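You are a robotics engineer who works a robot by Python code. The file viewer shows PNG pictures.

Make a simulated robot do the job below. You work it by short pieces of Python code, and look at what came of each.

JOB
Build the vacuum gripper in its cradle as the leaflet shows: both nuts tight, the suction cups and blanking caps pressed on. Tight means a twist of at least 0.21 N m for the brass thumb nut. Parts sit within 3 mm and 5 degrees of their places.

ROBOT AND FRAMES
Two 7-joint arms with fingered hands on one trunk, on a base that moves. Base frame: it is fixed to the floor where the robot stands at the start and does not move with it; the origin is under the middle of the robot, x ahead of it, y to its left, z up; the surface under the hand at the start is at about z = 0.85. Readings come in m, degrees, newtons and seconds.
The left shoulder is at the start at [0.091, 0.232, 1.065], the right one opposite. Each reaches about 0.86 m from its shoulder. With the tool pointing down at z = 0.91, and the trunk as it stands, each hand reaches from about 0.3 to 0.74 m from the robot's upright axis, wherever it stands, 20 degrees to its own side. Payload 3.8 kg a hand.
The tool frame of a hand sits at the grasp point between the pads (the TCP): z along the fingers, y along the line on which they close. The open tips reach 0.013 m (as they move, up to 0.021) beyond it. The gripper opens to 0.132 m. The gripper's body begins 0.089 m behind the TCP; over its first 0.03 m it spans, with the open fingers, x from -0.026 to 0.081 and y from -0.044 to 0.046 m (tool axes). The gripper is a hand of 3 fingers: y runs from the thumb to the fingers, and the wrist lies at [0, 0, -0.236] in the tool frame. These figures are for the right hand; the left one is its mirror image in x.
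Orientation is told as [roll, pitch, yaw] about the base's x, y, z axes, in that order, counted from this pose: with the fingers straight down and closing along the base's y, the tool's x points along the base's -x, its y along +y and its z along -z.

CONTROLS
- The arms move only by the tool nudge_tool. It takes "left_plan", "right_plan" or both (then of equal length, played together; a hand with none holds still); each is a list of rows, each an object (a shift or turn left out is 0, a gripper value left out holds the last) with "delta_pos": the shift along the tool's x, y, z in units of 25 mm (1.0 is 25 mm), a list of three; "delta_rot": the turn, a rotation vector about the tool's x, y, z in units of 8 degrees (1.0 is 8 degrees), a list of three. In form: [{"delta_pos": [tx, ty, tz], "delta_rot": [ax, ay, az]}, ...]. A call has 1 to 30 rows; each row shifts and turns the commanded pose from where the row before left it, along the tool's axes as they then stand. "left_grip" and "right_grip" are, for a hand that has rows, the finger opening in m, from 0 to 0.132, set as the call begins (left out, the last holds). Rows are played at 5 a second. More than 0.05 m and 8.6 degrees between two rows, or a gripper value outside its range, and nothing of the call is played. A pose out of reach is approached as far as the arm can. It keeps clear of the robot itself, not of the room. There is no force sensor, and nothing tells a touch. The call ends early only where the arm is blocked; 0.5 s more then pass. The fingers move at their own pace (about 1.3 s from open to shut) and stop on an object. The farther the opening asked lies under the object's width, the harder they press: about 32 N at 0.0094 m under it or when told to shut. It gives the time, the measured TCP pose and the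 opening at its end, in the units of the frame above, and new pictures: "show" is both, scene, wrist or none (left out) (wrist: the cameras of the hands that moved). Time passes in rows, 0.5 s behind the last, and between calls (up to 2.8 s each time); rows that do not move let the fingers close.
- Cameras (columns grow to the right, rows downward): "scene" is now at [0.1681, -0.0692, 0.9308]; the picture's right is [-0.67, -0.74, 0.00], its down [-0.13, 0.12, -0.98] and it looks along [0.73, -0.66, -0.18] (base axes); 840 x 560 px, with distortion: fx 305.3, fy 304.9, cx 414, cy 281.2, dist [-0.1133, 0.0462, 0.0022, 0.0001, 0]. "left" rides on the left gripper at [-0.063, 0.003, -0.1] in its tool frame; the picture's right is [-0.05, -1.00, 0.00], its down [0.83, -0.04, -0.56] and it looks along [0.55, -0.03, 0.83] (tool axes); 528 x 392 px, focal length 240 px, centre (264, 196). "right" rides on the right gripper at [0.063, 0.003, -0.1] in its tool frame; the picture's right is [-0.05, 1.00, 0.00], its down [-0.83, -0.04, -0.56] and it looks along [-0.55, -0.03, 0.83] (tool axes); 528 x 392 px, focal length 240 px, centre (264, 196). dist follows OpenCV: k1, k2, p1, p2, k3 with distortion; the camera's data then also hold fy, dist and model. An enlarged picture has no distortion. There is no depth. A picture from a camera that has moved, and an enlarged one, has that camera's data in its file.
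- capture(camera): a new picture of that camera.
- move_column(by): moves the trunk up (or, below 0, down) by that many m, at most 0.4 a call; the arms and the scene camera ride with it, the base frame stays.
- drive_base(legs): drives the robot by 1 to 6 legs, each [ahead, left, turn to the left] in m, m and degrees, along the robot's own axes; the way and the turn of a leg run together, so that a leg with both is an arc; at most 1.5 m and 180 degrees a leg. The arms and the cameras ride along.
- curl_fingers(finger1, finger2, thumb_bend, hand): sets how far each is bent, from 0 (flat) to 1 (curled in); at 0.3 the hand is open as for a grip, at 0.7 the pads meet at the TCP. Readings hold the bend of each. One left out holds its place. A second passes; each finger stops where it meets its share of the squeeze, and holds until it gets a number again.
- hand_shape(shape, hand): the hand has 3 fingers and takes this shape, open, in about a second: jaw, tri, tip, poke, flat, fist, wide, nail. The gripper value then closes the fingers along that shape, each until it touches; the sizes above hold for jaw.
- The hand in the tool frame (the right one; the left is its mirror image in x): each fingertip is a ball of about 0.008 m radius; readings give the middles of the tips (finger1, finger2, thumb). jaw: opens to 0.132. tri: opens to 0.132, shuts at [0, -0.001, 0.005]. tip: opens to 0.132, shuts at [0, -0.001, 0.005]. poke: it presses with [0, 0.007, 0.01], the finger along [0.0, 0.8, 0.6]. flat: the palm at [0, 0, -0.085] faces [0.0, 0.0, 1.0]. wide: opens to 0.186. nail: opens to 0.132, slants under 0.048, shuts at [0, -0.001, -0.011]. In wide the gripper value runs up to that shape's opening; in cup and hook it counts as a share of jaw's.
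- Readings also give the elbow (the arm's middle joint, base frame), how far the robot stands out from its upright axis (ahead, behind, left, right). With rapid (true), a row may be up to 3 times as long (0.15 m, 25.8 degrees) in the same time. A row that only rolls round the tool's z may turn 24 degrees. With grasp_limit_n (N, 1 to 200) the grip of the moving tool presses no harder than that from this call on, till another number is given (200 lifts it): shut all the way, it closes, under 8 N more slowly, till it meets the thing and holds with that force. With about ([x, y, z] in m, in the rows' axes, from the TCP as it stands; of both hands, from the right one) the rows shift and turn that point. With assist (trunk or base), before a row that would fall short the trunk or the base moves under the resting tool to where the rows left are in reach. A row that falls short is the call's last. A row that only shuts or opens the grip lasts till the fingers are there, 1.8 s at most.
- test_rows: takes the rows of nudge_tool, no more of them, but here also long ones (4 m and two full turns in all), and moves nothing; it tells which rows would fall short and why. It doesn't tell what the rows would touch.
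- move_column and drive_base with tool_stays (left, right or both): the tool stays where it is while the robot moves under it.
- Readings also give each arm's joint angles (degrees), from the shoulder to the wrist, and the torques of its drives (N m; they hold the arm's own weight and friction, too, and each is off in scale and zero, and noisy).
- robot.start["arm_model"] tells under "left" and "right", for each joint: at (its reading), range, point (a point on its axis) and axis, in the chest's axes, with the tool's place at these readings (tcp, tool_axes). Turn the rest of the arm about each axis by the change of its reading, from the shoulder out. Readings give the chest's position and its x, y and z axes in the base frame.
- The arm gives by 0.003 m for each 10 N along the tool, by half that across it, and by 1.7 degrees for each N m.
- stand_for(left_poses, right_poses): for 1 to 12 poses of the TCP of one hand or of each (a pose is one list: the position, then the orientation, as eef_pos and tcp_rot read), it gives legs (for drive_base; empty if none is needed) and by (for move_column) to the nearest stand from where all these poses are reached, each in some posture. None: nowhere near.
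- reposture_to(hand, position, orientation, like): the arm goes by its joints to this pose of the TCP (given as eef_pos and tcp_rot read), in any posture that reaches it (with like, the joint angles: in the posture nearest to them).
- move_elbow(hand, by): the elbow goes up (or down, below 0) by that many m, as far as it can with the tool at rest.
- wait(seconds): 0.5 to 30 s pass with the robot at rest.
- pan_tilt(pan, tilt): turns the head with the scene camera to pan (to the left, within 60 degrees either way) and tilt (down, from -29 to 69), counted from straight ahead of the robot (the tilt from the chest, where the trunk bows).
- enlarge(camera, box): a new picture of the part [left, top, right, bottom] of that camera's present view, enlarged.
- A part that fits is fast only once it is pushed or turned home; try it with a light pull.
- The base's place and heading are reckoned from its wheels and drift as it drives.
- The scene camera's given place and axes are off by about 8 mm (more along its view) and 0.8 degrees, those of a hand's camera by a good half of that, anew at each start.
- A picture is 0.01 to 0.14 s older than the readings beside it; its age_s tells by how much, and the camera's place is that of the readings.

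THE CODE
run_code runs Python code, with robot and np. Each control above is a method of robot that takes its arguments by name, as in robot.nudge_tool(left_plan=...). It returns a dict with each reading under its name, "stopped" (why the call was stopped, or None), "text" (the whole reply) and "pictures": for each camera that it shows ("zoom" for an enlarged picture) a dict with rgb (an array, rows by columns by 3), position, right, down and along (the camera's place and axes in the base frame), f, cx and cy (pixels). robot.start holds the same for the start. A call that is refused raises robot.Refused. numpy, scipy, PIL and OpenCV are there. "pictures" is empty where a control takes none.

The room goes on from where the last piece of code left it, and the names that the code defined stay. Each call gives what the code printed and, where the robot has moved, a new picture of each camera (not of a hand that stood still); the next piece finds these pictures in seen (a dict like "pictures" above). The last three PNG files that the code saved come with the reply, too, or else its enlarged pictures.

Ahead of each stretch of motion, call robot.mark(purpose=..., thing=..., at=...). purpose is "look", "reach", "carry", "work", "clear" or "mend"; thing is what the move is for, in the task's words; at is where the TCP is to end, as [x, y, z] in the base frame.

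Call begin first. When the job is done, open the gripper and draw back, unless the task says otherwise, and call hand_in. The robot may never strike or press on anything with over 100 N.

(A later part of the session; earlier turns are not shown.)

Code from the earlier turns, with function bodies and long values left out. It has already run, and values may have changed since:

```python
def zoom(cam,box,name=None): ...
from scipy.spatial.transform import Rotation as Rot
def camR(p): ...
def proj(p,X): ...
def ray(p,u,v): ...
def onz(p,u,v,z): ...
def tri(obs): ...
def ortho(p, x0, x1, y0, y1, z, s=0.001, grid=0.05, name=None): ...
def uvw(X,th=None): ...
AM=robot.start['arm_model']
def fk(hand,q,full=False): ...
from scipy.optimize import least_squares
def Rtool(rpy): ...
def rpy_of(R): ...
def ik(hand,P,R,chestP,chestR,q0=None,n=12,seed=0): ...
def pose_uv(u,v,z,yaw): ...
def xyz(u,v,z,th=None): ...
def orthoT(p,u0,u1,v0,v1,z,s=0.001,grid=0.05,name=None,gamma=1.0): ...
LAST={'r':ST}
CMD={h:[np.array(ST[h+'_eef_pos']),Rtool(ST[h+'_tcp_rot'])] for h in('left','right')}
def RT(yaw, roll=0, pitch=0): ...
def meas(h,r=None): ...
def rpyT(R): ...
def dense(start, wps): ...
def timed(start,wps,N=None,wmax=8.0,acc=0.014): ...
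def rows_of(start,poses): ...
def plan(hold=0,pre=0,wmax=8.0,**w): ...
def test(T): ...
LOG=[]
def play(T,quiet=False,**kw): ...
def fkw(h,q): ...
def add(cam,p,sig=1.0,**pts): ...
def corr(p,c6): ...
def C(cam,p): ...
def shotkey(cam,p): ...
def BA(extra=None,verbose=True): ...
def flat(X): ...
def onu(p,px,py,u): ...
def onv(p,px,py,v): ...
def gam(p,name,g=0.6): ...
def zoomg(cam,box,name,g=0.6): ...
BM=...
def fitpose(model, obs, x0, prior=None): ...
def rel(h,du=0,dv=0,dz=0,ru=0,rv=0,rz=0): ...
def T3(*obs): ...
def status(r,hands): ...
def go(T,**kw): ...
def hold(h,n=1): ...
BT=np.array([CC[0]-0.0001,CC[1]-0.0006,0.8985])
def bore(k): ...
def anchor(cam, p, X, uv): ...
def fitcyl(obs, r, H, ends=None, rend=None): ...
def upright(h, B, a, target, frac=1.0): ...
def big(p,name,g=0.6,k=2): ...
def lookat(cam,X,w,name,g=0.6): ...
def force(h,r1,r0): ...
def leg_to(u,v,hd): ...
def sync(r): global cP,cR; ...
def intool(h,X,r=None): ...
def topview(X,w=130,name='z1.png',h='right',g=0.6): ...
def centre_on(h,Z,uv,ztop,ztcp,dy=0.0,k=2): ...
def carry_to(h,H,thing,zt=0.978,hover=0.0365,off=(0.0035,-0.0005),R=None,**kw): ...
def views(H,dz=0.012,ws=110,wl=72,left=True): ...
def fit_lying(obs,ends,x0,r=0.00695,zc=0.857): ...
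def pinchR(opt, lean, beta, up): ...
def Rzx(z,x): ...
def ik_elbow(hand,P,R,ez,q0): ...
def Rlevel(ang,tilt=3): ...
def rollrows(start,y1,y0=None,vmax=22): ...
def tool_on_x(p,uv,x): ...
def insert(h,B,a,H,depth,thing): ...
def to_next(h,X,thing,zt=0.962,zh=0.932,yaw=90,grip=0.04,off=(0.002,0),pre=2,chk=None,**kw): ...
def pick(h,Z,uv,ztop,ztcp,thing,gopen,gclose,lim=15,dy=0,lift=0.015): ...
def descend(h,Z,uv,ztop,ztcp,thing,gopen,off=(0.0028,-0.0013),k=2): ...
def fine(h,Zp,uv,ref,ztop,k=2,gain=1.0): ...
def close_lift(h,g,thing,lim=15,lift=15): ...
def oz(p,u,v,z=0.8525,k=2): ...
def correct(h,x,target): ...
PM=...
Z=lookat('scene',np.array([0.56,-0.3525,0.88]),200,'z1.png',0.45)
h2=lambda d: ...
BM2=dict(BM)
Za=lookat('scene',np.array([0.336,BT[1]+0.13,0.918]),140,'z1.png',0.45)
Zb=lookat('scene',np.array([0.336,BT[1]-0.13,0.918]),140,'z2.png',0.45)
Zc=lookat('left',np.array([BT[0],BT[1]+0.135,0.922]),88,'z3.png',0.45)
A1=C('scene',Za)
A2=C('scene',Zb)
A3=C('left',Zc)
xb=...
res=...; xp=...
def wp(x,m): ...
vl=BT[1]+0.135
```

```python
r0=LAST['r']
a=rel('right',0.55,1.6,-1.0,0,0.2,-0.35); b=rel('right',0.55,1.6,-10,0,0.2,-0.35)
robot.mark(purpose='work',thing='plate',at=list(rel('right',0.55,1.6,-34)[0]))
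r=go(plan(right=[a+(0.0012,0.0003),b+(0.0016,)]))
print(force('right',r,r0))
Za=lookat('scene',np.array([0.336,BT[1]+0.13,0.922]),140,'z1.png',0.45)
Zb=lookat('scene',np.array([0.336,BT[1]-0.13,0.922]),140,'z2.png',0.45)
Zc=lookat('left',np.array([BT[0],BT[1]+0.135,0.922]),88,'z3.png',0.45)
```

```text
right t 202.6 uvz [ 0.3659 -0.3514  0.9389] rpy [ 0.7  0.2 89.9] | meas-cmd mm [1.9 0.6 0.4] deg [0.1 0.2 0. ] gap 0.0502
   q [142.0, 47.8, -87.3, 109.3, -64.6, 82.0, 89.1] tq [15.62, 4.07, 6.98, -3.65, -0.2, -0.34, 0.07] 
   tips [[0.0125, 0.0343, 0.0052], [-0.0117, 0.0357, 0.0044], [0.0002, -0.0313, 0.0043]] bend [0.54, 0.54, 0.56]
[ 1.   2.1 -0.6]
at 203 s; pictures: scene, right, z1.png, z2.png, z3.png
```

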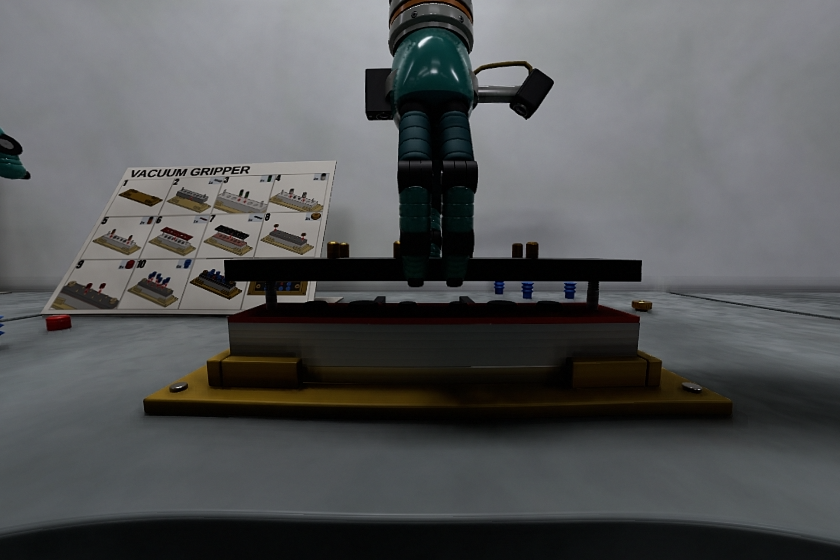

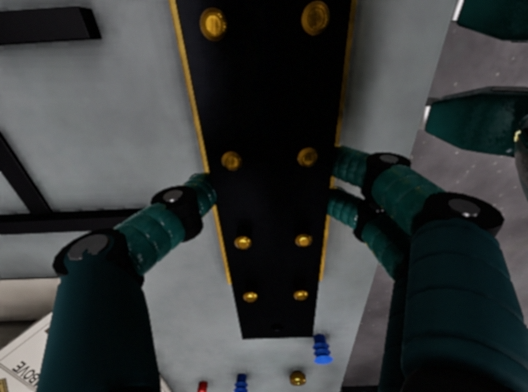

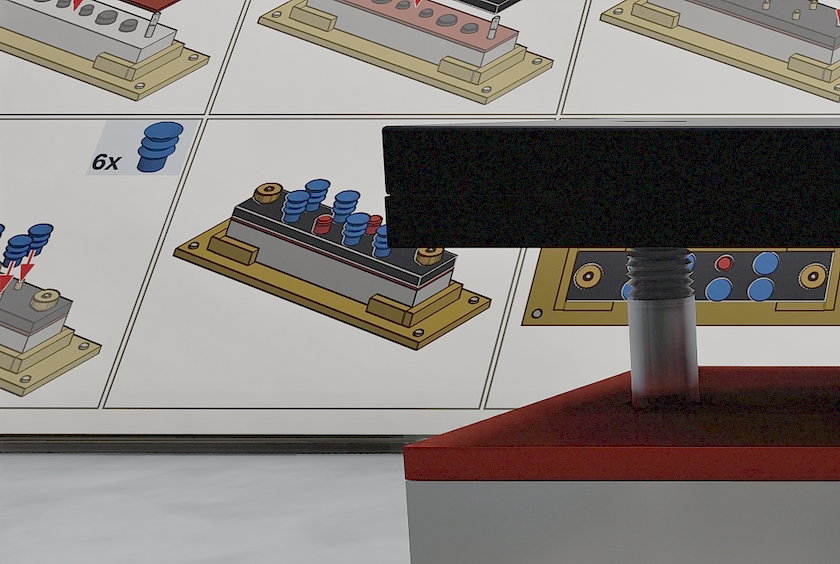

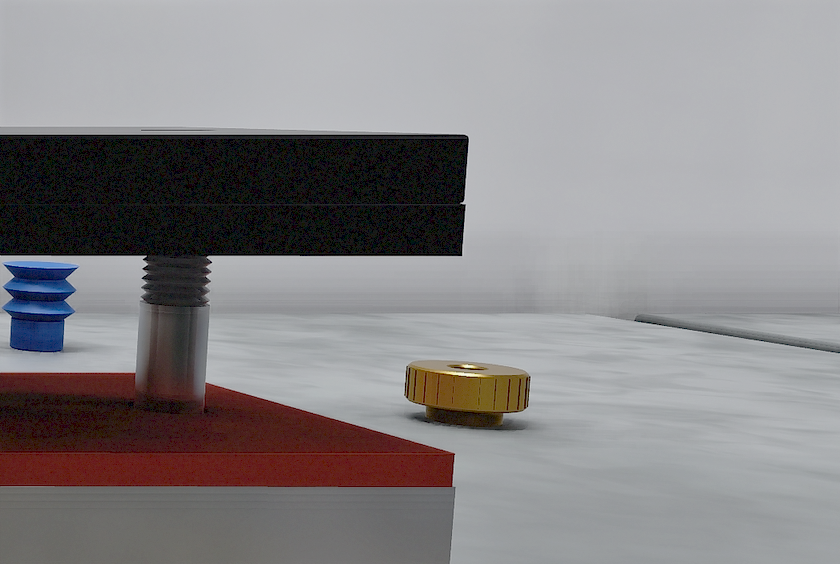

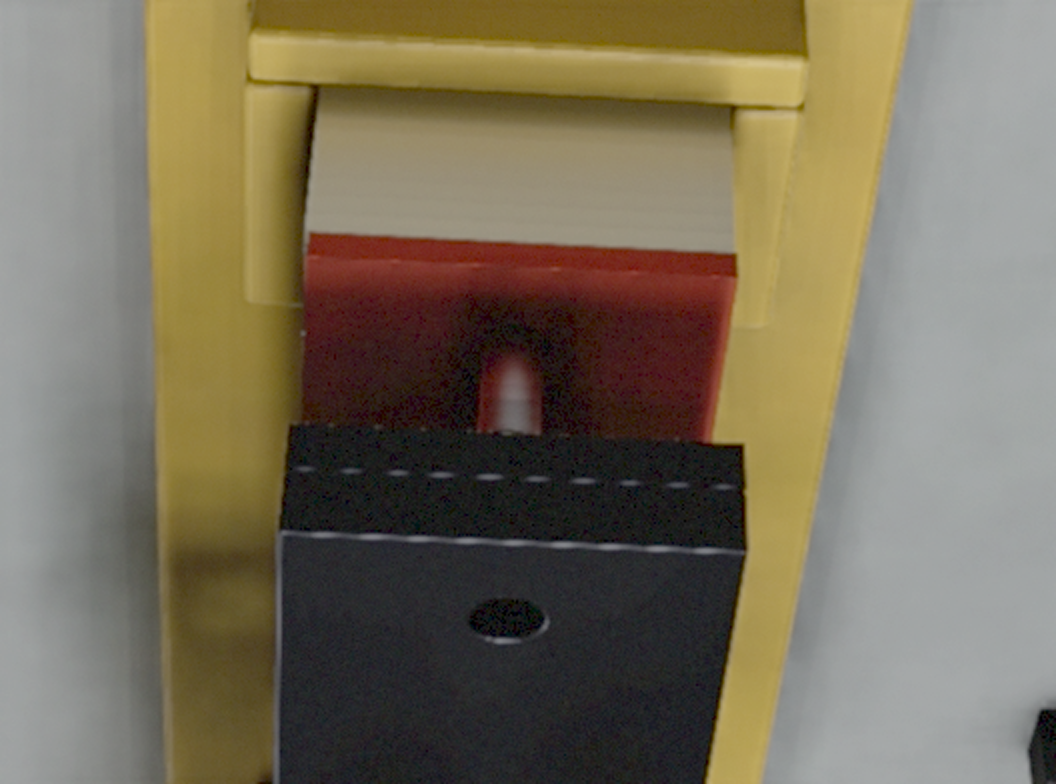

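```python
A1=C('scene',Za);A2=C('scene',Zb);A3=C('left',Zc)
dl=(onu(A1,388,248,0.3358)-onu(A1,406,481,0.3358))*1000; dr=(onu(A2,462,256,0.3358)-onu(A2,455,487,0.3358))*1000
print(dl,dr)
for a in [(289,424),(743,445),(305,235),(735,255)]: print(onv(A3,a[0]/2,a[1]/2,vl))
r1=LAST['r']
b=rel('right',0,-0.6,-4); c_=rel('right',0,-0.6,-16); d_=rel('right',0,-0.6,-23.8)
r=go(plan(right=[b+(0.003,0.001),c_+(0.004,0.001),d_+(0.002,)]))
print(force('right',r,r0))
Za=lookat('scene',np.array([0.336,BT[1]+0.13,0.912]),140,'z1.png',0.45)
Zb=lookat('scene',np.array([0.336,BT[1]-0.13,0.912]),140,'z2.png',0.45)
Zc=lookat('left',np.array([BT[0],BT[1]+0.135,0.915]),88,'z3.png',0.45)
```

```text
[ 0.      0.3487 27.2091] [ 0.      1.1677 27.1511]
[ 0.3354 -0.2182  0.9277]
[ 0.3907 -0.2182  0.9278]
[ 0.3349 -0.2182  0.9015]
[ 0.3905 -0.2182  0.9014]
right t 205.2 uvz [ 0.366  -0.3509  0.9285] rpy [ 0.3 -0.2 89.8] | meas-cmd mm [ 2.   1.7 13.8] deg [ 0.5 -0.2  0.1] gap 0.0091
   q [141.6, 47.9, -88.3, 110.3, -65.8, 80.2, 89.7] tq [13.21, 2.92, 5.07, -1.99, 0.08, 0.06, 0.04] 
   tips [[0.0122, 0.0059, 0.0001], [-0.0123, 0.0061, -0.0014], [-0.0002, 0.0017, -0.0051]] bend [0.72, 0.72, 0.76]
!! stopped in row 9 (right hand): the arm was blocked; the commanded pose is now the measured one {'stopped in row 9 (right hand)': 'the arm was blocked; the commanded pose is now the measured one'}
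[-0.6  0.6 -6.8]
at 206 s; pictures: scene, right, z1.png, z2.png, z3.png
```

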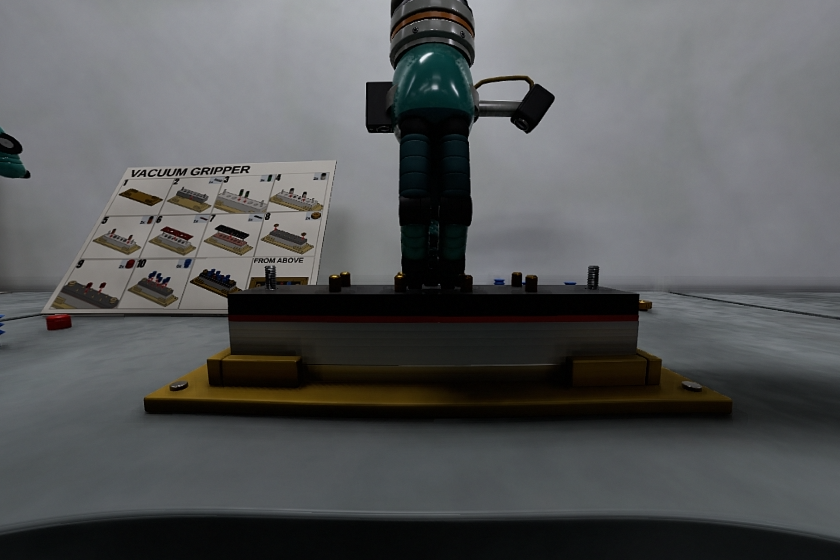

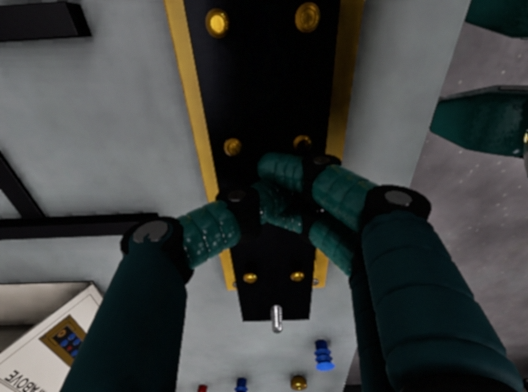

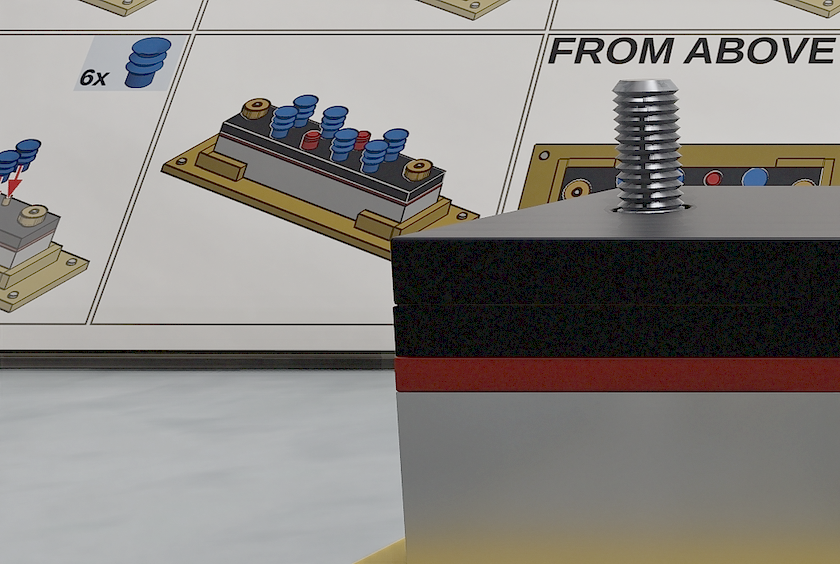

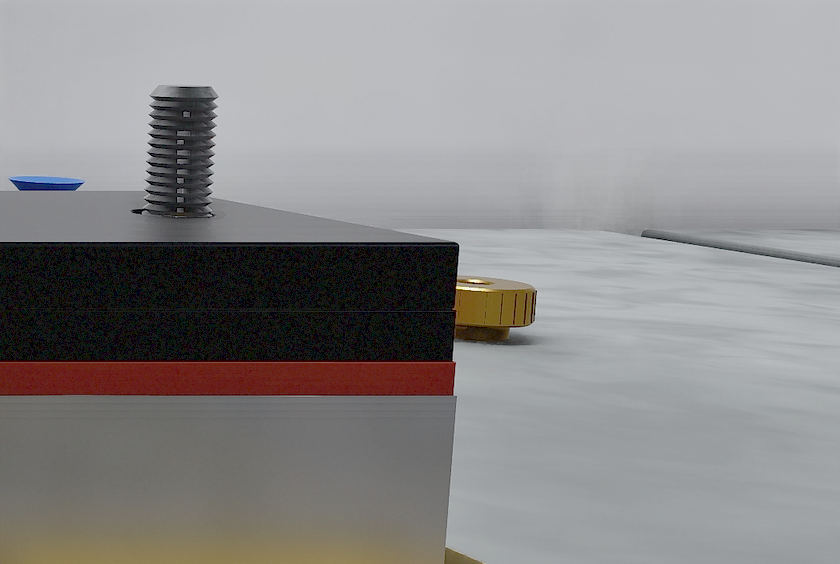

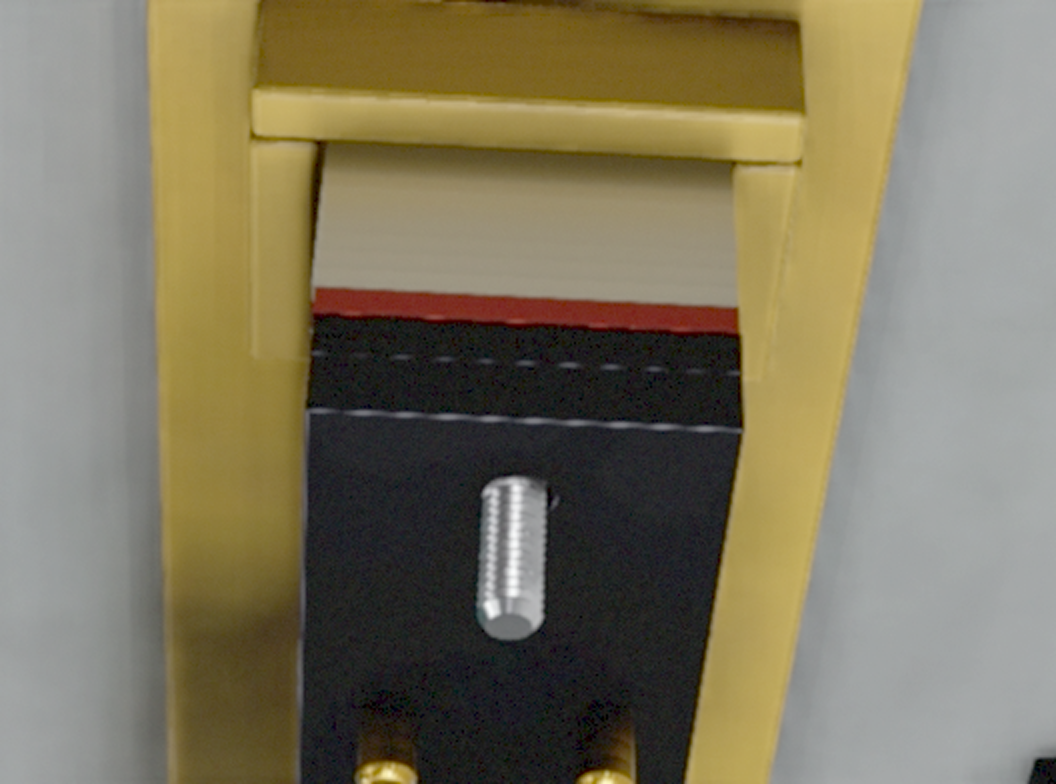

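```python
sync(LAST['r'])
A1=C('scene',Za);A2=C('scene',Zb);A3=C('left',Zc)
print('stud L',tri([(A1,644,81),(A3,511/2,626/2)])[1],uvw(tri([(A1,644,81),(A3,511/2,626/2)])[0]))
print('stud L scene',onu(A1,644,81,0.3638),'R',onu(A2,185,87,0.3638),'plate top',onu(A1,392,238,0.3358),onu(A2,458,242,0.3358))
ZA=lookat('left',np.array([0.333,0.085,0.862]),88,'z1.png',0.6)
ZB=lookat('scene',np.array([0.62,-0.712,0.86]),140,'z2.png',0.5)
print(AM['left']['range'],AM['right']['range'])
qL=np.array(LAST['r']['left_joint angles']); qR=np.array(LAST['r']['right_joint angles'])
for nm,h,X,q in [('nutA','left',(0.333,0.085,0.865),qL),('studL','left',(0.364,-0.235,0.94),qL),('nutB','right',(0.62,-0.712,0.865),qR),('studR','right',(0.364,-0.471,0.94),qR)]:
    for ez in (1.1,1.16,1.2):
        e,qq=ik_elbow(h,xyz(*X),RT(90),ez,q); print(nm,ez,round(e,2),qq.round(0),uvw(fkw(h,qq)[2][3]))
e,qq=ik_elbow('left',xyz(0.364,-0.235,0.94),RT(120),1.16,qL); print(qq.round(0))
```

```text
robot [-0.0401 -0.3546  0.    ] -0.014452830656821902 chest [-0.1129, -0.3332, 1.0487] [0.486, 0.28, 0.607, 0.355]
stud L [array([ 3.1, -4.7]), array([-0.6, -3.1])] [ 0.3631 -0.2362  0.9344]
stud L scene [ 0.3638 -0.2354  0.9337] R [ 0.3638 -0.472   0.9334] plate top [ 0.3358 -0.2192  0.9169] [ 0.3358 -0.4877  0.9167]
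[[-66.0, 170.0], [-23.0, 147.0], [-147.0, 147.0], [2.0, 144.0], [-164.0, 164.0], [-115.0, 115.0], [-172.0, 172.0]] [[-66.0, 170.0], [-23.0, 147.0], [-147.0, 147.0], [2.0, 144.0], [-164.0, 164.0], [-115.0, 115.0], [-172.0, 172.0]]
nutA 1.1 0.0 [ 158.  122. -127.  122.  -84.   90.   29.] [0.0576 0.2016 1.1   ]
nutA 1.16 0.0 [ 93. 121. -69. 123. -73.  77.  26.] [0.0585 0.1881 1.16  ]
nutA 1.2 0.0 [ 60. 126. -41. 121. -66.  68.  23.] [0.0632 0.1683 1.2   ]
studL 1.1 0.0 [114.  62. -55. 122. -74. 103.  88.] [0.3254 0.0515 1.1   ]
studL 1.16 0.0 [129.  68. -75. 122. -69.  91.  84.] [0.3048 0.0577 1.16  ]
studL 1.2 0.0 [141.  69. -89. 122. -65.  83.  80.] [0.2885 0.0534 1.2   ]
nutB 1.1 0.0 [117.  64. -85.  53. -78.  89.  14.] [ 0.3246 -0.7581  1.1   ]
nutB 1.16 0.0 [ 136.   60. -130.   52.  -47.   75.    7.] [ 0.3272 -0.7258  1.16  ]
nutB 1.2 0.22 [ 141.   55. -147.   52.  -32.   70.    1.] [ 0.3309 -0.7026  1.1783]
studR 1.1 0.0 [114.  63. -55. 122. -74. 103.  88.] [ 0.3249 -0.7575  1.1   ]
studR 1.16 0.0 [129.  68. -75. 123. -69.  91.  84.] [ 0.3041 -0.7636  1.16  ]
studR 1.2 0.0 [141.  70. -89. 123. -65.  83.  80.] [ 0.2878 -0.7592  1.2   ]
[129.  68. -75. 122. -69.  91. 114.]
at 206 s; pictures: z1.png, z2.png
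```

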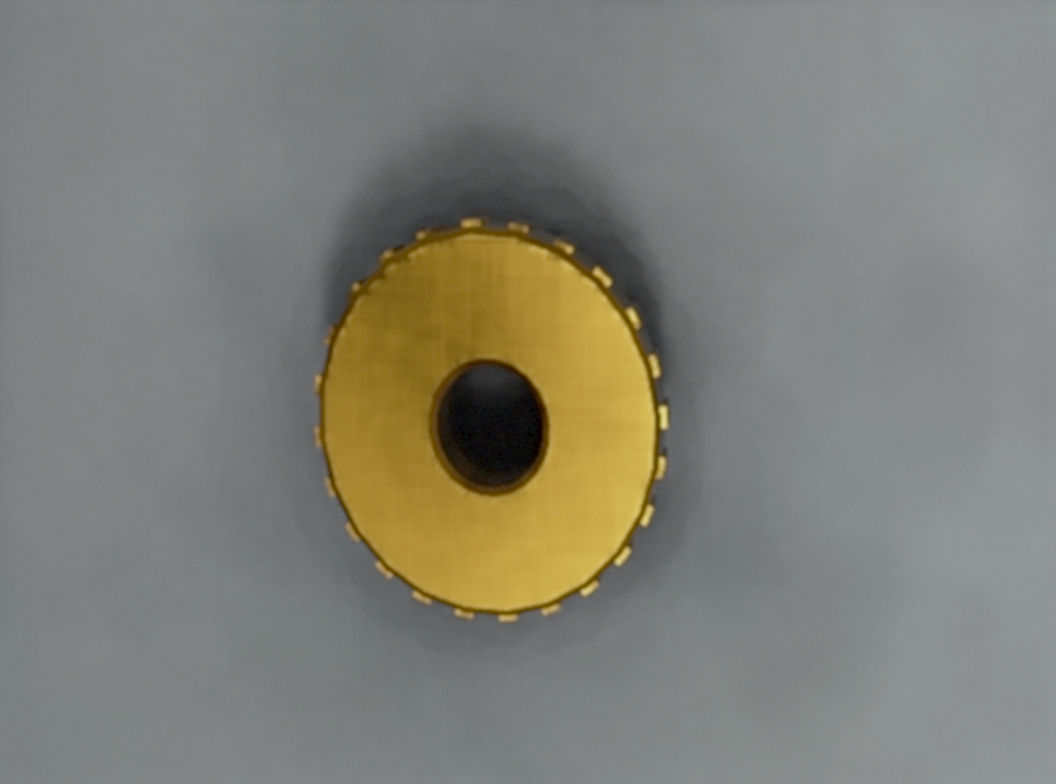

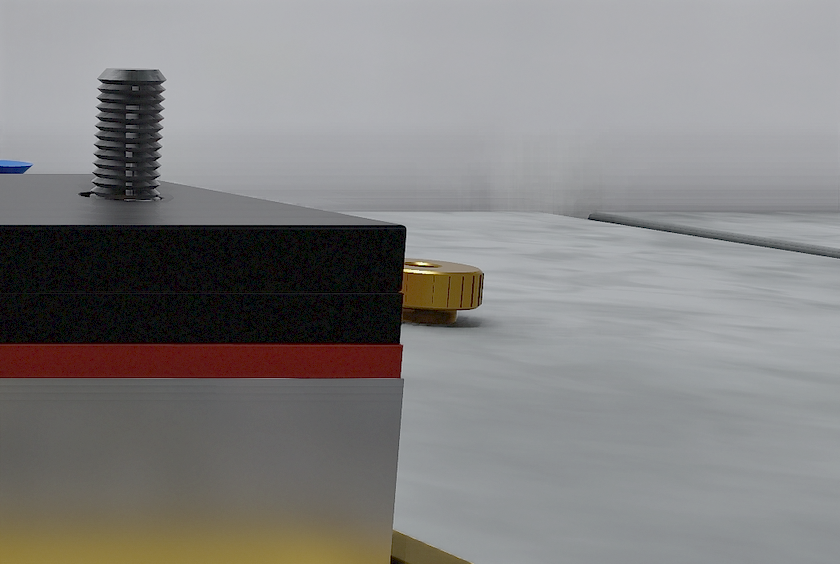

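```python
AA=C('left',ZA)
for z in (0.863,0.865,0.867):
    pts=[uvw(onz(AA,a/2,b/2,z)) for a,b in [(491,427),(322,420),(660,420),(478,230),(503,613),(431,427),(549,427),(439,427)]]
    print(z,pts[0],'D',np.linalg.norm(pts[1]-pts[2]).round(4),np.linalg.norm(pts[3]-pts[4]).round(4),'csk',np.linalg.norm(pts[5]-pts[6]).round(4))
AB=C('scene',ZB)
for z in (0.863,0.865,0.867): print(z,uvw(onz(AB,422,263,z)))
for u in (0.60,0.62,0.64): print(u,onu(AB,422,263,u),onu(AB,484,285,u), 'front',onu(AB,422,273,u-0.012)[2],onu(AB,422,309,u-0.012)[2],onu(AB,422,324,u-0.008)[2])
As=C('scene',Z)
print('nail bottom',onu(As,385,218,0.5827-0.05),onu(As,461,218,0.5827-0.05),'thumb',onu(As,422,188,0.5827+0.051))
Zc=lookat('left',np.array([BT[0],BT[1],0.945]),88,'z3.png',0.45)
```

```text
0.863 [0.33   0.0822 0.863 ] D 0.0277 0.0276 csk 0.0097
0.865 [0.3302 0.0824 0.865 ] D 0.0275 0.0274 csk 0.0096
0.867 [0.3303 0.0826 0.867 ] D 0.0273 0.0272 csk 0.0095
0.863 [ 0.6359 -0.7258  0.863 ]
0.865 [ 0.6237 -0.7163  0.865 ]
0.867 [ 0.6115 -0.7067  0.867 ]
0.6 [ 0.6    -0.6977  0.8689] [ 0.6    -0.7154  0.8626] front 0.8680926703060611 0.8581542850087395 0.8531921002022045
0.62 [ 0.62   -0.7134  0.8656] [ 0.62   -0.7319  0.8591] front 0.8646889451205473 0.8542995321154084 0.8491488499619291
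0.64 [ 0.64   -0.7291  0.8623] [ 0.64   -0.7484  0.8555] front 0.8612852199350335 0.8504447792220775 0.8451055997216537
nail bottom [ 0.5327 -0.3415  0.9036] [ 0.5327 -0.3649  0.9036] thumb [ 0.6337 -0.3558  0.9048]
at 206 s; pictures: z3.png
```

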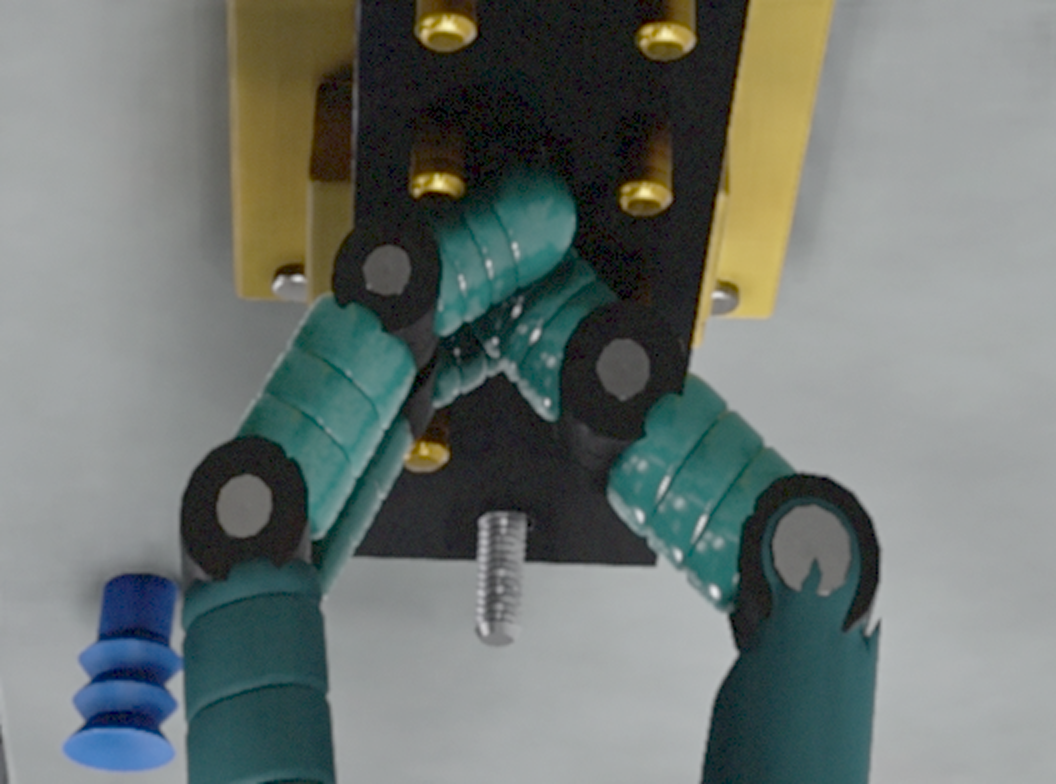

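```python
h='right'
P=uvw(CMD[h][0])
robot.mark(purpose='clear',thing='plate',at=list(xyz(P[0],P[1],0.956)))
r=go(plan(right=[(xyz(P[0],P[1],0.956),RT(90),0.02)]),grasp_limit_n=200,quiet=True)
NB=np.array([0.617,-0.711,0.865])
tg=xyz(NB[0],NB[1],0.905)
robot.mark(purpose='reach',thing='thumb nut',at=list(tg))
T=plan(right=[(xyz(P[0]+0.05,P[1]-0.03,0.975),RT(102),0.04,0.04),(xyz(NB[0]-0.03,NB[1]+0.04,0.96),RT(170),0.045,0.04),(tg,RT(180),0.025)])
print(len(T[h]),[uvw(t[0]).round(3).tolist() for t in T[h]])
r=go(T,right_grip=0.046)
p=robot.capture(camera='right')['pictures']['right']; big(p,'r.png',0.6); pR=p
Zn=topview(NB,110,'z1.png')
Zs=lookat('scene',NB+[0,0,0.015],140,'z2.png',0.5)
```

```text
16 [[0.371, -0.354, 0.958], [0.385, -0.362, 0.963], [0.407, -0.378, 0.97], [0.43, -0.405, 0.973], [0.449, -0.437, 0.972], [0.468, -0.47, 0.97], [0.487, -0.502, 0.969], [0.506, -0.534, 0.967], [0.526, -0.567, 0.965], [0.545, -0.599, 0.964], [0.564, -0.632, 0.962], [0.582, -0.662, 0.956], [0.597, -0.684, 0.941], [0.607, -0.697, 0.924], [0.614, -0.708, 0.91], [0.617, -0.711, 0.905]]
right t 210.5 uvz [ 0.6189 -0.7097  0.902 ] rpy [  -0.2    0.3 -179.6] | meas-cmd mm [ 1.9  1.3 -3. ] deg [ 0.2  0.3 -0.4] gap 0.0464
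   q [118.7, 64.3, -81.5, 51.7, -80.2, 93.8, -76.2] tq [16.03, 3.84, 4.48, -1.27, -0.12, -0.01, 0.0] 
   tips [[0.0127, 0.0311, 0.005], [-0.0122, 0.031, 0.005], [-0.0001, -0.0328, 0.0038]] bend [0.56, 0.56, 0.56]
at 211 s; pictures: scene, right, r.png, z1.png, z2.png
```

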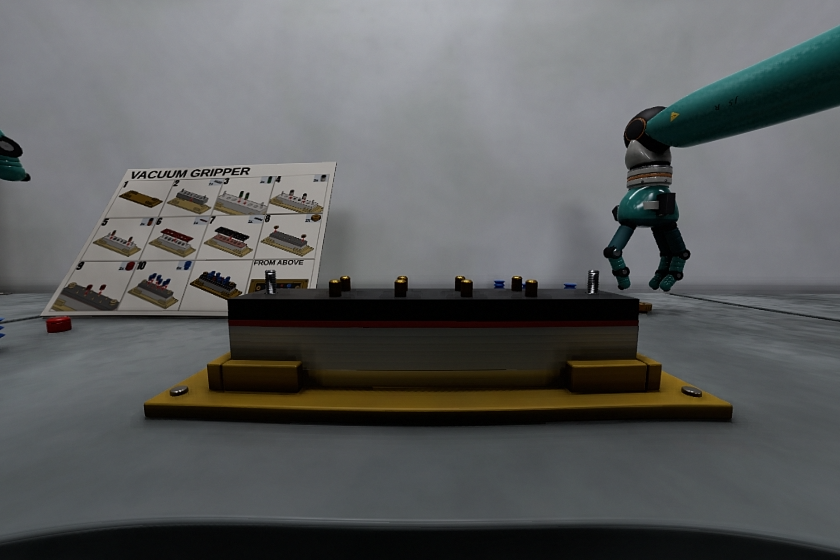

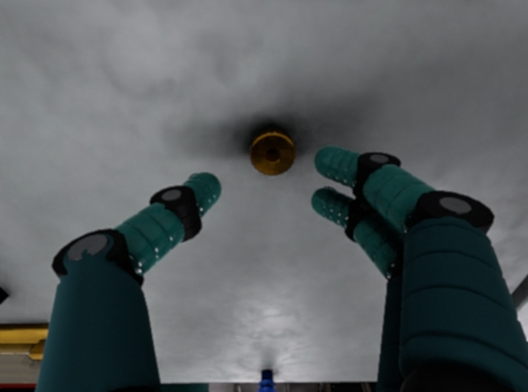

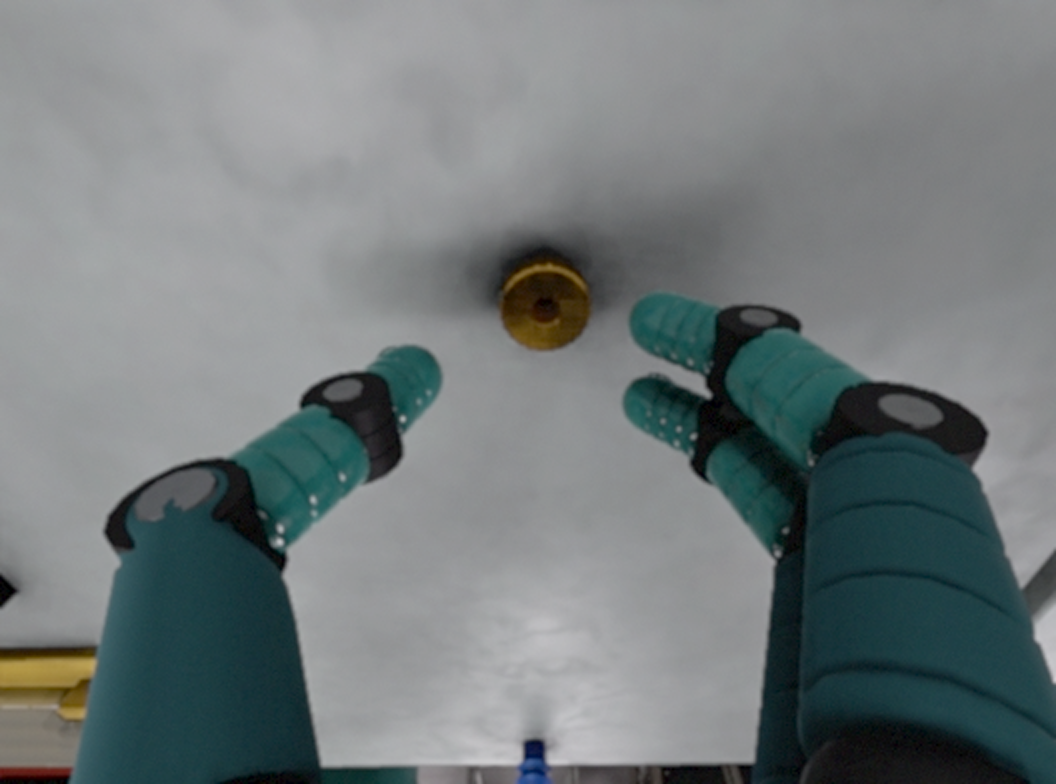

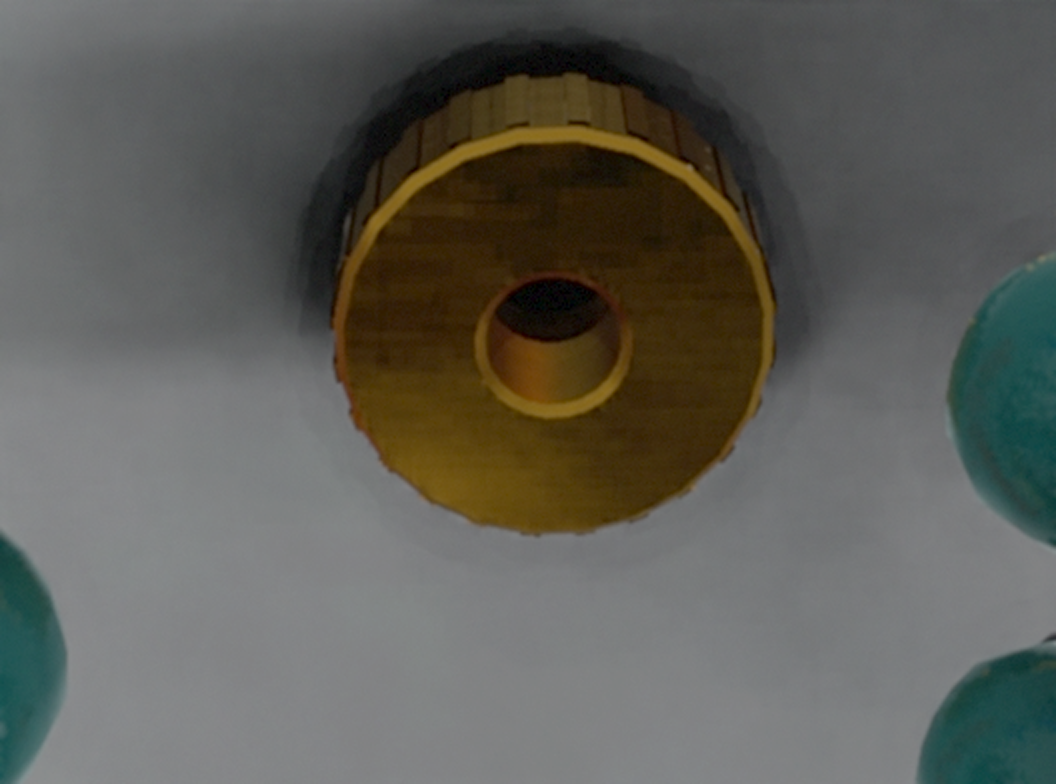

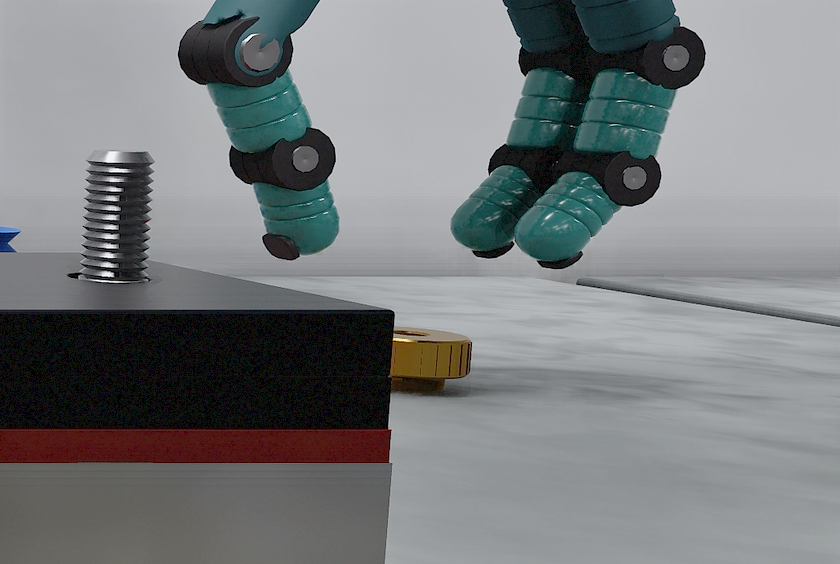

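```python
r=LAST['r']; print(r['chest position'],r['chest axes'],r['trunk travel left (down, up)'])
An=C('right',Zn); As=C('scene',Zs)
for z in (0.863,0.865,0.867):
    pts=[uvw(onz(An,a/2,b/2,z)) for a,b in [(553,344),(334,330),(775,325)]]
    print(z,pts[0],'D',np.linalg.norm(pts[1]-pts[2]).round(4))
X,e=tri([(An,553/2,344/2),(As,410,333)]); print(uvw(X),e)
P,R=meas('right')
for t,uv in zip(r['right_fingertips'],[(483,221),(553,231),(305,223)]):
    Xt=P+R@np.array(t); print(uvw(Xt),proj(As,Xt),onu(As,*uv,uvw(Xt)[0]))
print('nails',onu(As,490,258,0.631),onu(As,560,268,0.607),onu(As,288,260,0.619),'nut top',onu(As,410,333,uvw(X)[0]),'hub bottom',onu(As,420,392,uvw(X)[0]-0.008))
print('stud',onu(As,122,152,0.3638))
p=robot.capture(camera='right'); print({k:v for k,v in p.items() if 'right_eef' in k or k=='t'})
```

```text
[-0.1129, -0.3327, 1.0502] [[0.8245, -0.2942, -0.4834], [0.3362, 0.9418, 0.0001], [0.4552, -0.1626, 0.8754]] [-0.349, 0.132]
0.863 [ 0.6193 -0.7128  0.863 ] D 0.0284
0.865 [ 0.6202 -0.7128  0.865 ] D 0.028
0.867 [ 0.6211 -0.7128  0.867 ] D 0.0276
[ 0.62  -0.713  0.865] [array([1.6, 1.2]), array([-1.1,  0.1])]
[ 0.6318 -0.7407  0.897 ] [479.7363 220.0805] [ 0.6318 -0.7417  0.8967]
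[ 0.6069 -0.7408  0.8968] [552.3706 229.3776] [ 0.6069 -0.741   0.8964]
[ 0.6186 -0.6769  0.8983] [295.8941 220.2807] [ 0.6186 -0.6796  0.8975]
nails [ 0.631  -0.744   0.8857] [ 0.607  -0.7439  0.8858] [ 0.619  -0.6757  0.8867] nut top [ 0.62   -0.7133  0.865 ] hub bottom [ 0.612  -0.7111  0.8492]
stud [ 0.3638 -0.4721  0.9333]
{}
at 211 s; pictures: none, as the robot has not moved
```

```python
SINCE={'right':len(LOG)-2,'left':len(LOG)-1}
def refit(h,idx=None,show=True):
    # rigid offset between my record of the commanded pose and the robot's, from free-air readings
    idx=list(range(SINCE[h],len(LOG))) if idx is None else idx
    c0=CMD[h][0].copy()
    def f(x):
        Q=Rot.from_rotvec(x[3:]).as_matrix(); res=[]
        for i in idx:
            r,cm=LOG[i]; P,R=meas(h,r)
            res+=list((c0+x[:3]+Q@(cm[h][0]-c0)-P)/0.0006)+list(np.degrees(Rot.from_matrix(Q@cm[h][1]@R.T).as_rotvec())/0.12)
        return np.array(res)
    o=least_squares(f,np.zeros(6),x_scale=1e-3,loss='soft_l1'); x=o.x; Q=Rot.from_rotvec(x[3:]).as_matrix()
    if show: print('refit',h,(uvw(x[:3])*1000).round(1),np.degrees(uvw(x[3:]*100)/100).round(2),'rms',np.sqrt((o.fun**2).mean()).round(2))
    for i in range(SINCE[h],len(LOG)):
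        cm=LOG[i][1]; cm[h]=[c0+x[:3]+Q@(cm[h][0]-c0),Q@cm[h][1]]
    CMD[h]=[c0+x[:3],Q@CMD[h][1]]
for i in (-2,-1):
    r,cm=LOG[i]; P,R=meas('right',r); print((uvw(P-cm['right'][0])*1000).round(1),np.degrees(uvw(Rot.from_matrix(R@cm['right'][1].T).as_rotvec()*100)/100).round(2))
refit('right')
print(uvw(CMD['right'][0]),rpyT(CMD['right'][1]))
NB=np.array([0.6200,-0.7128,0.865])
```

```text
[ 0.2 -1.1 -3. ] [ 0.2  -0.4   0.38]
[ 1.9  1.3 -3. ] [ 0.2  -0.3   0.39]
refit right [ 2.3  1.  -2.9] [ 0.21 -0.33  0.36] rms 0.42
[ 0.6193 -0.71    0.9021] [  -0.2127    0.3356 -179.6411]
at 211 s; pictures: none, as the robot has not moved
```

```python
tg=xyz(NB[0],NB[1]+0.0015,0.8672)
robot.mark(purpose='reach',thing='thumb nut',at=list(tg))
r0=LAST['r']
r=go(plan(right=[(tg+[0,0,0.012],RT(180),0.012,0.004),(tg,RT(180),0.005)]),right_grip=0.04)
print(force('right',r,r0))
Zp=zoom('right',[180,110,350,236]); big(Zp,'z1.png')
Zs=lookat('scene',NB+[0,0,0.0],140,'z2.png',0.5)
def tipsproj(h,Z):
    P,R=meas(h); return [(proj(C(h,Z),P+R@np.array(t))*2).round(0) for t in LAST['r'][h+'_fingertips']]
print(tipsproj('right',Zp))
```

```text
right t 211.8 uvz [ 0.6179 -0.7122  0.8677] rpy [  0.3  -0.3 179.8] | meas-cmd mm [-2.1 -0.9  0.5] deg [-0.3 -0.3  0.2] gap 0.0397
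   q [115.3, 64.1, -81.8, 53.2, -80.8, 90.6, -75.0] tq [16.34, 5.4, 4.61, -0.68, -0.03, 0.03, 0.03] 
   tips [[0.0113, 0.0278, 0.0059], [-0.0118, 0.026, 0.0049], [-0.0003, -0.0288, 0.0047]] bend [0.58, 0.58, 0.58]
[-0.6 -0.   1.1]
[array([908., 305.]), array([864., 563.]), array([195., 474.])]
at 212 s; pictures: scene, right, z1.png, z2.png
```

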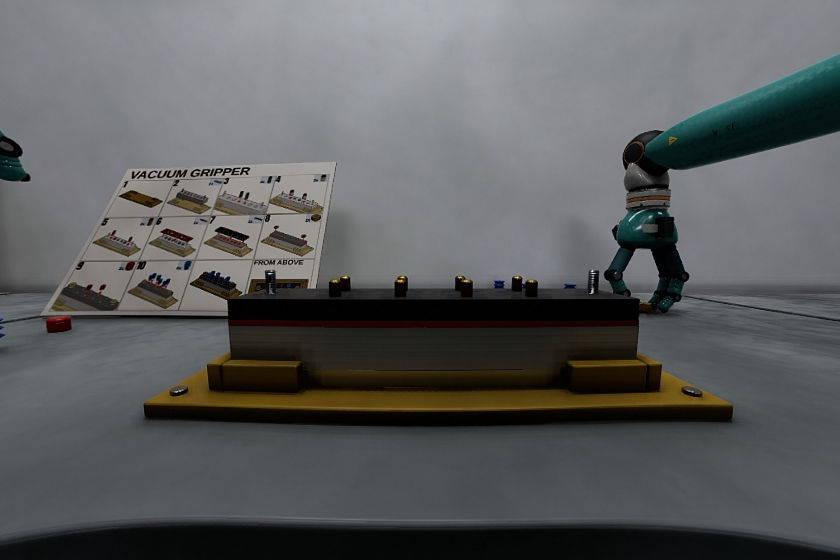

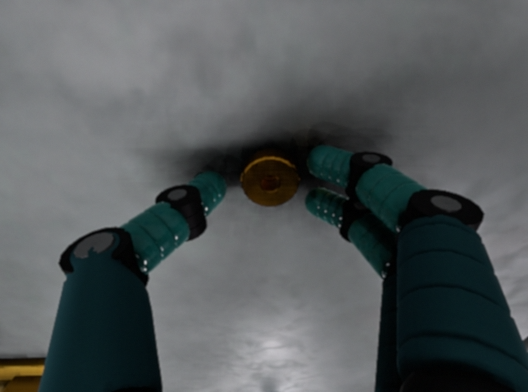

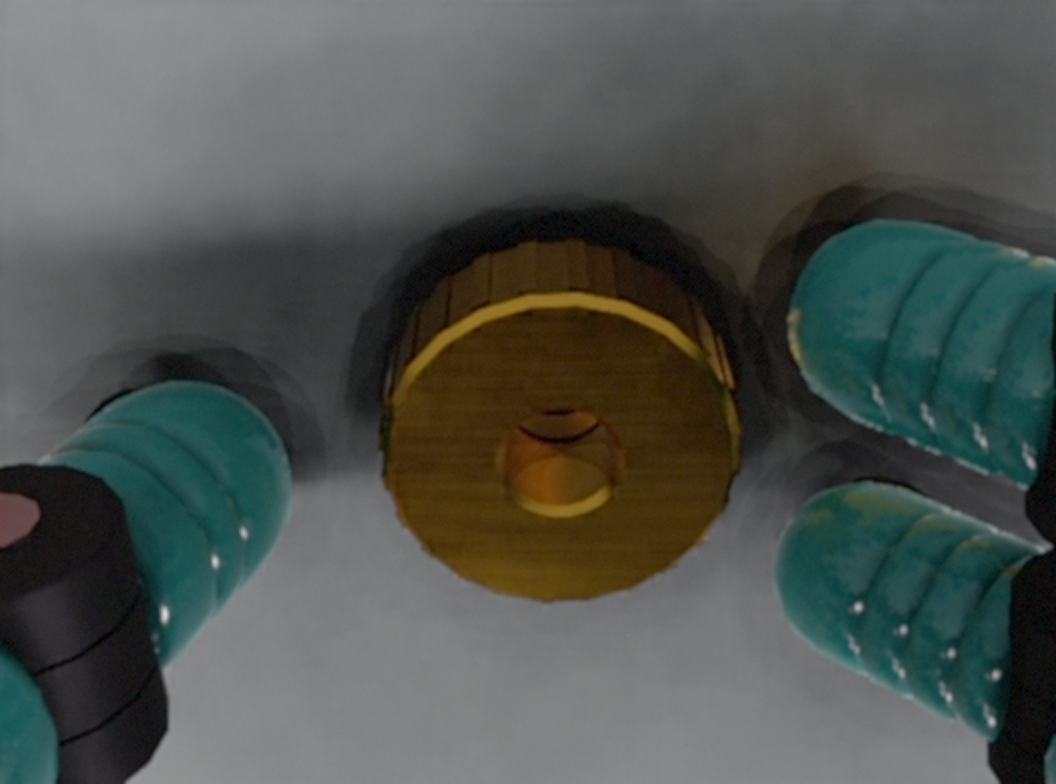

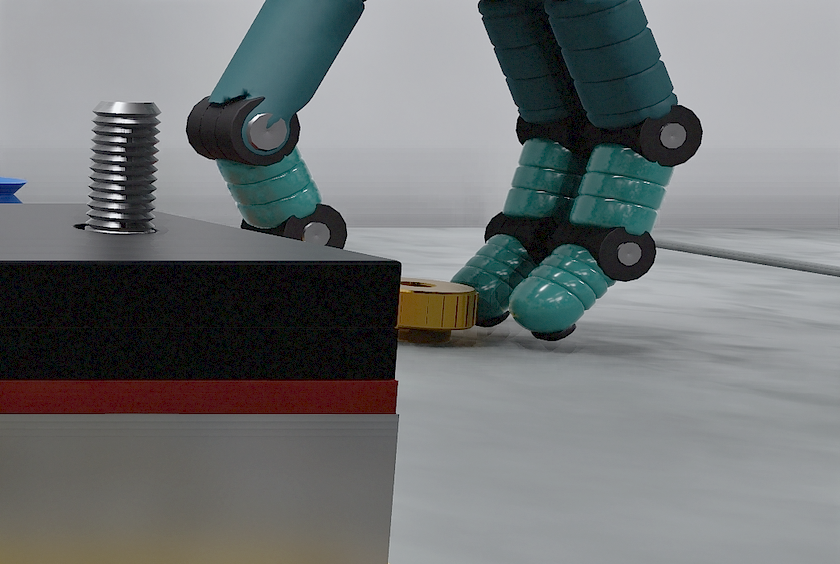

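```python
As=C('scene',Zs); print('nails',onu(As,553,341,0.607),onu(As,490,327,0.631),'nut top',onu(As,414,284,0.62))
r=go(plan(right=[rel('right',0.8,0,-0.6)+(0.002,)]),quiet=True)
r=play(hold('right'),right_grip=0.015,grasp_limit_n=18)
robot.mark(purpose='carry',thing='thumb nut',at=list(xyz(0.3638,-0.472,0.955)))
r=go(plan(right=[rel('right',0,0,22)+(0.01,)]))
Zp=zoom('right',[180,110,350,236]); big(Zp,'z1.png')
Zs=lookat('scene',NB+[0,0,0.02],140,'z2.png',0.5)
print(tipsproj('right',Zp))
```

```text
nails [ 0.607  -0.7429  0.8508] [ 0.631  -0.7448  0.8501] nut top [ 0.62   -0.7126  0.865 ]
right t 213.3 uvz [ 0.6186 -0.7125  0.8679] rpy [  0.3  -0.3 179.8] | meas-cmd mm [-2.2 -1.2  1.3] deg [-0.3 -0.3  0.2] gap 0.0221
   q [115.3, 63.9, -81.8, 52.7, -80.8, 90.6, -75.2] tq [16.22, 4.77, 4.7, -1.23, -0.02, 0.03, 0.02] 
   tips [[0.0116, 0.0177, 0.0053], [-0.0126, 0.0161, 0.0041], [-0.0002, -0.0184, 0.0026]] bend [0.64, 0.65, 0.63]
right t 214.4 uvz [ 0.6193 -0.7125  0.8888] rpy [  0.3  -0.2 179.8] | meas-cmd mm [-1.5 -1.2  0.2] deg [-0.3 -0.2  0.2] gap 0.0212
   q [117.4, 63.9, -81.4, 51.6, -80.8, 93.1, -75.7] tq [17.0, 4.19, 4.56, -1.28, -0.03, 0.18, 0.03] 
   tips [[0.0116, 0.0177, 0.0053], [-0.0126, 0.0161, 0.0041], [-0.0002, -0.0184, 0.0026]] bend [0.64, 0.66, 0.64]
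[array([775., 339.]), array([746., 605.]), array([321., 507.])]
at 214 s; pictures: scene, right, z1.png, z2.png
```

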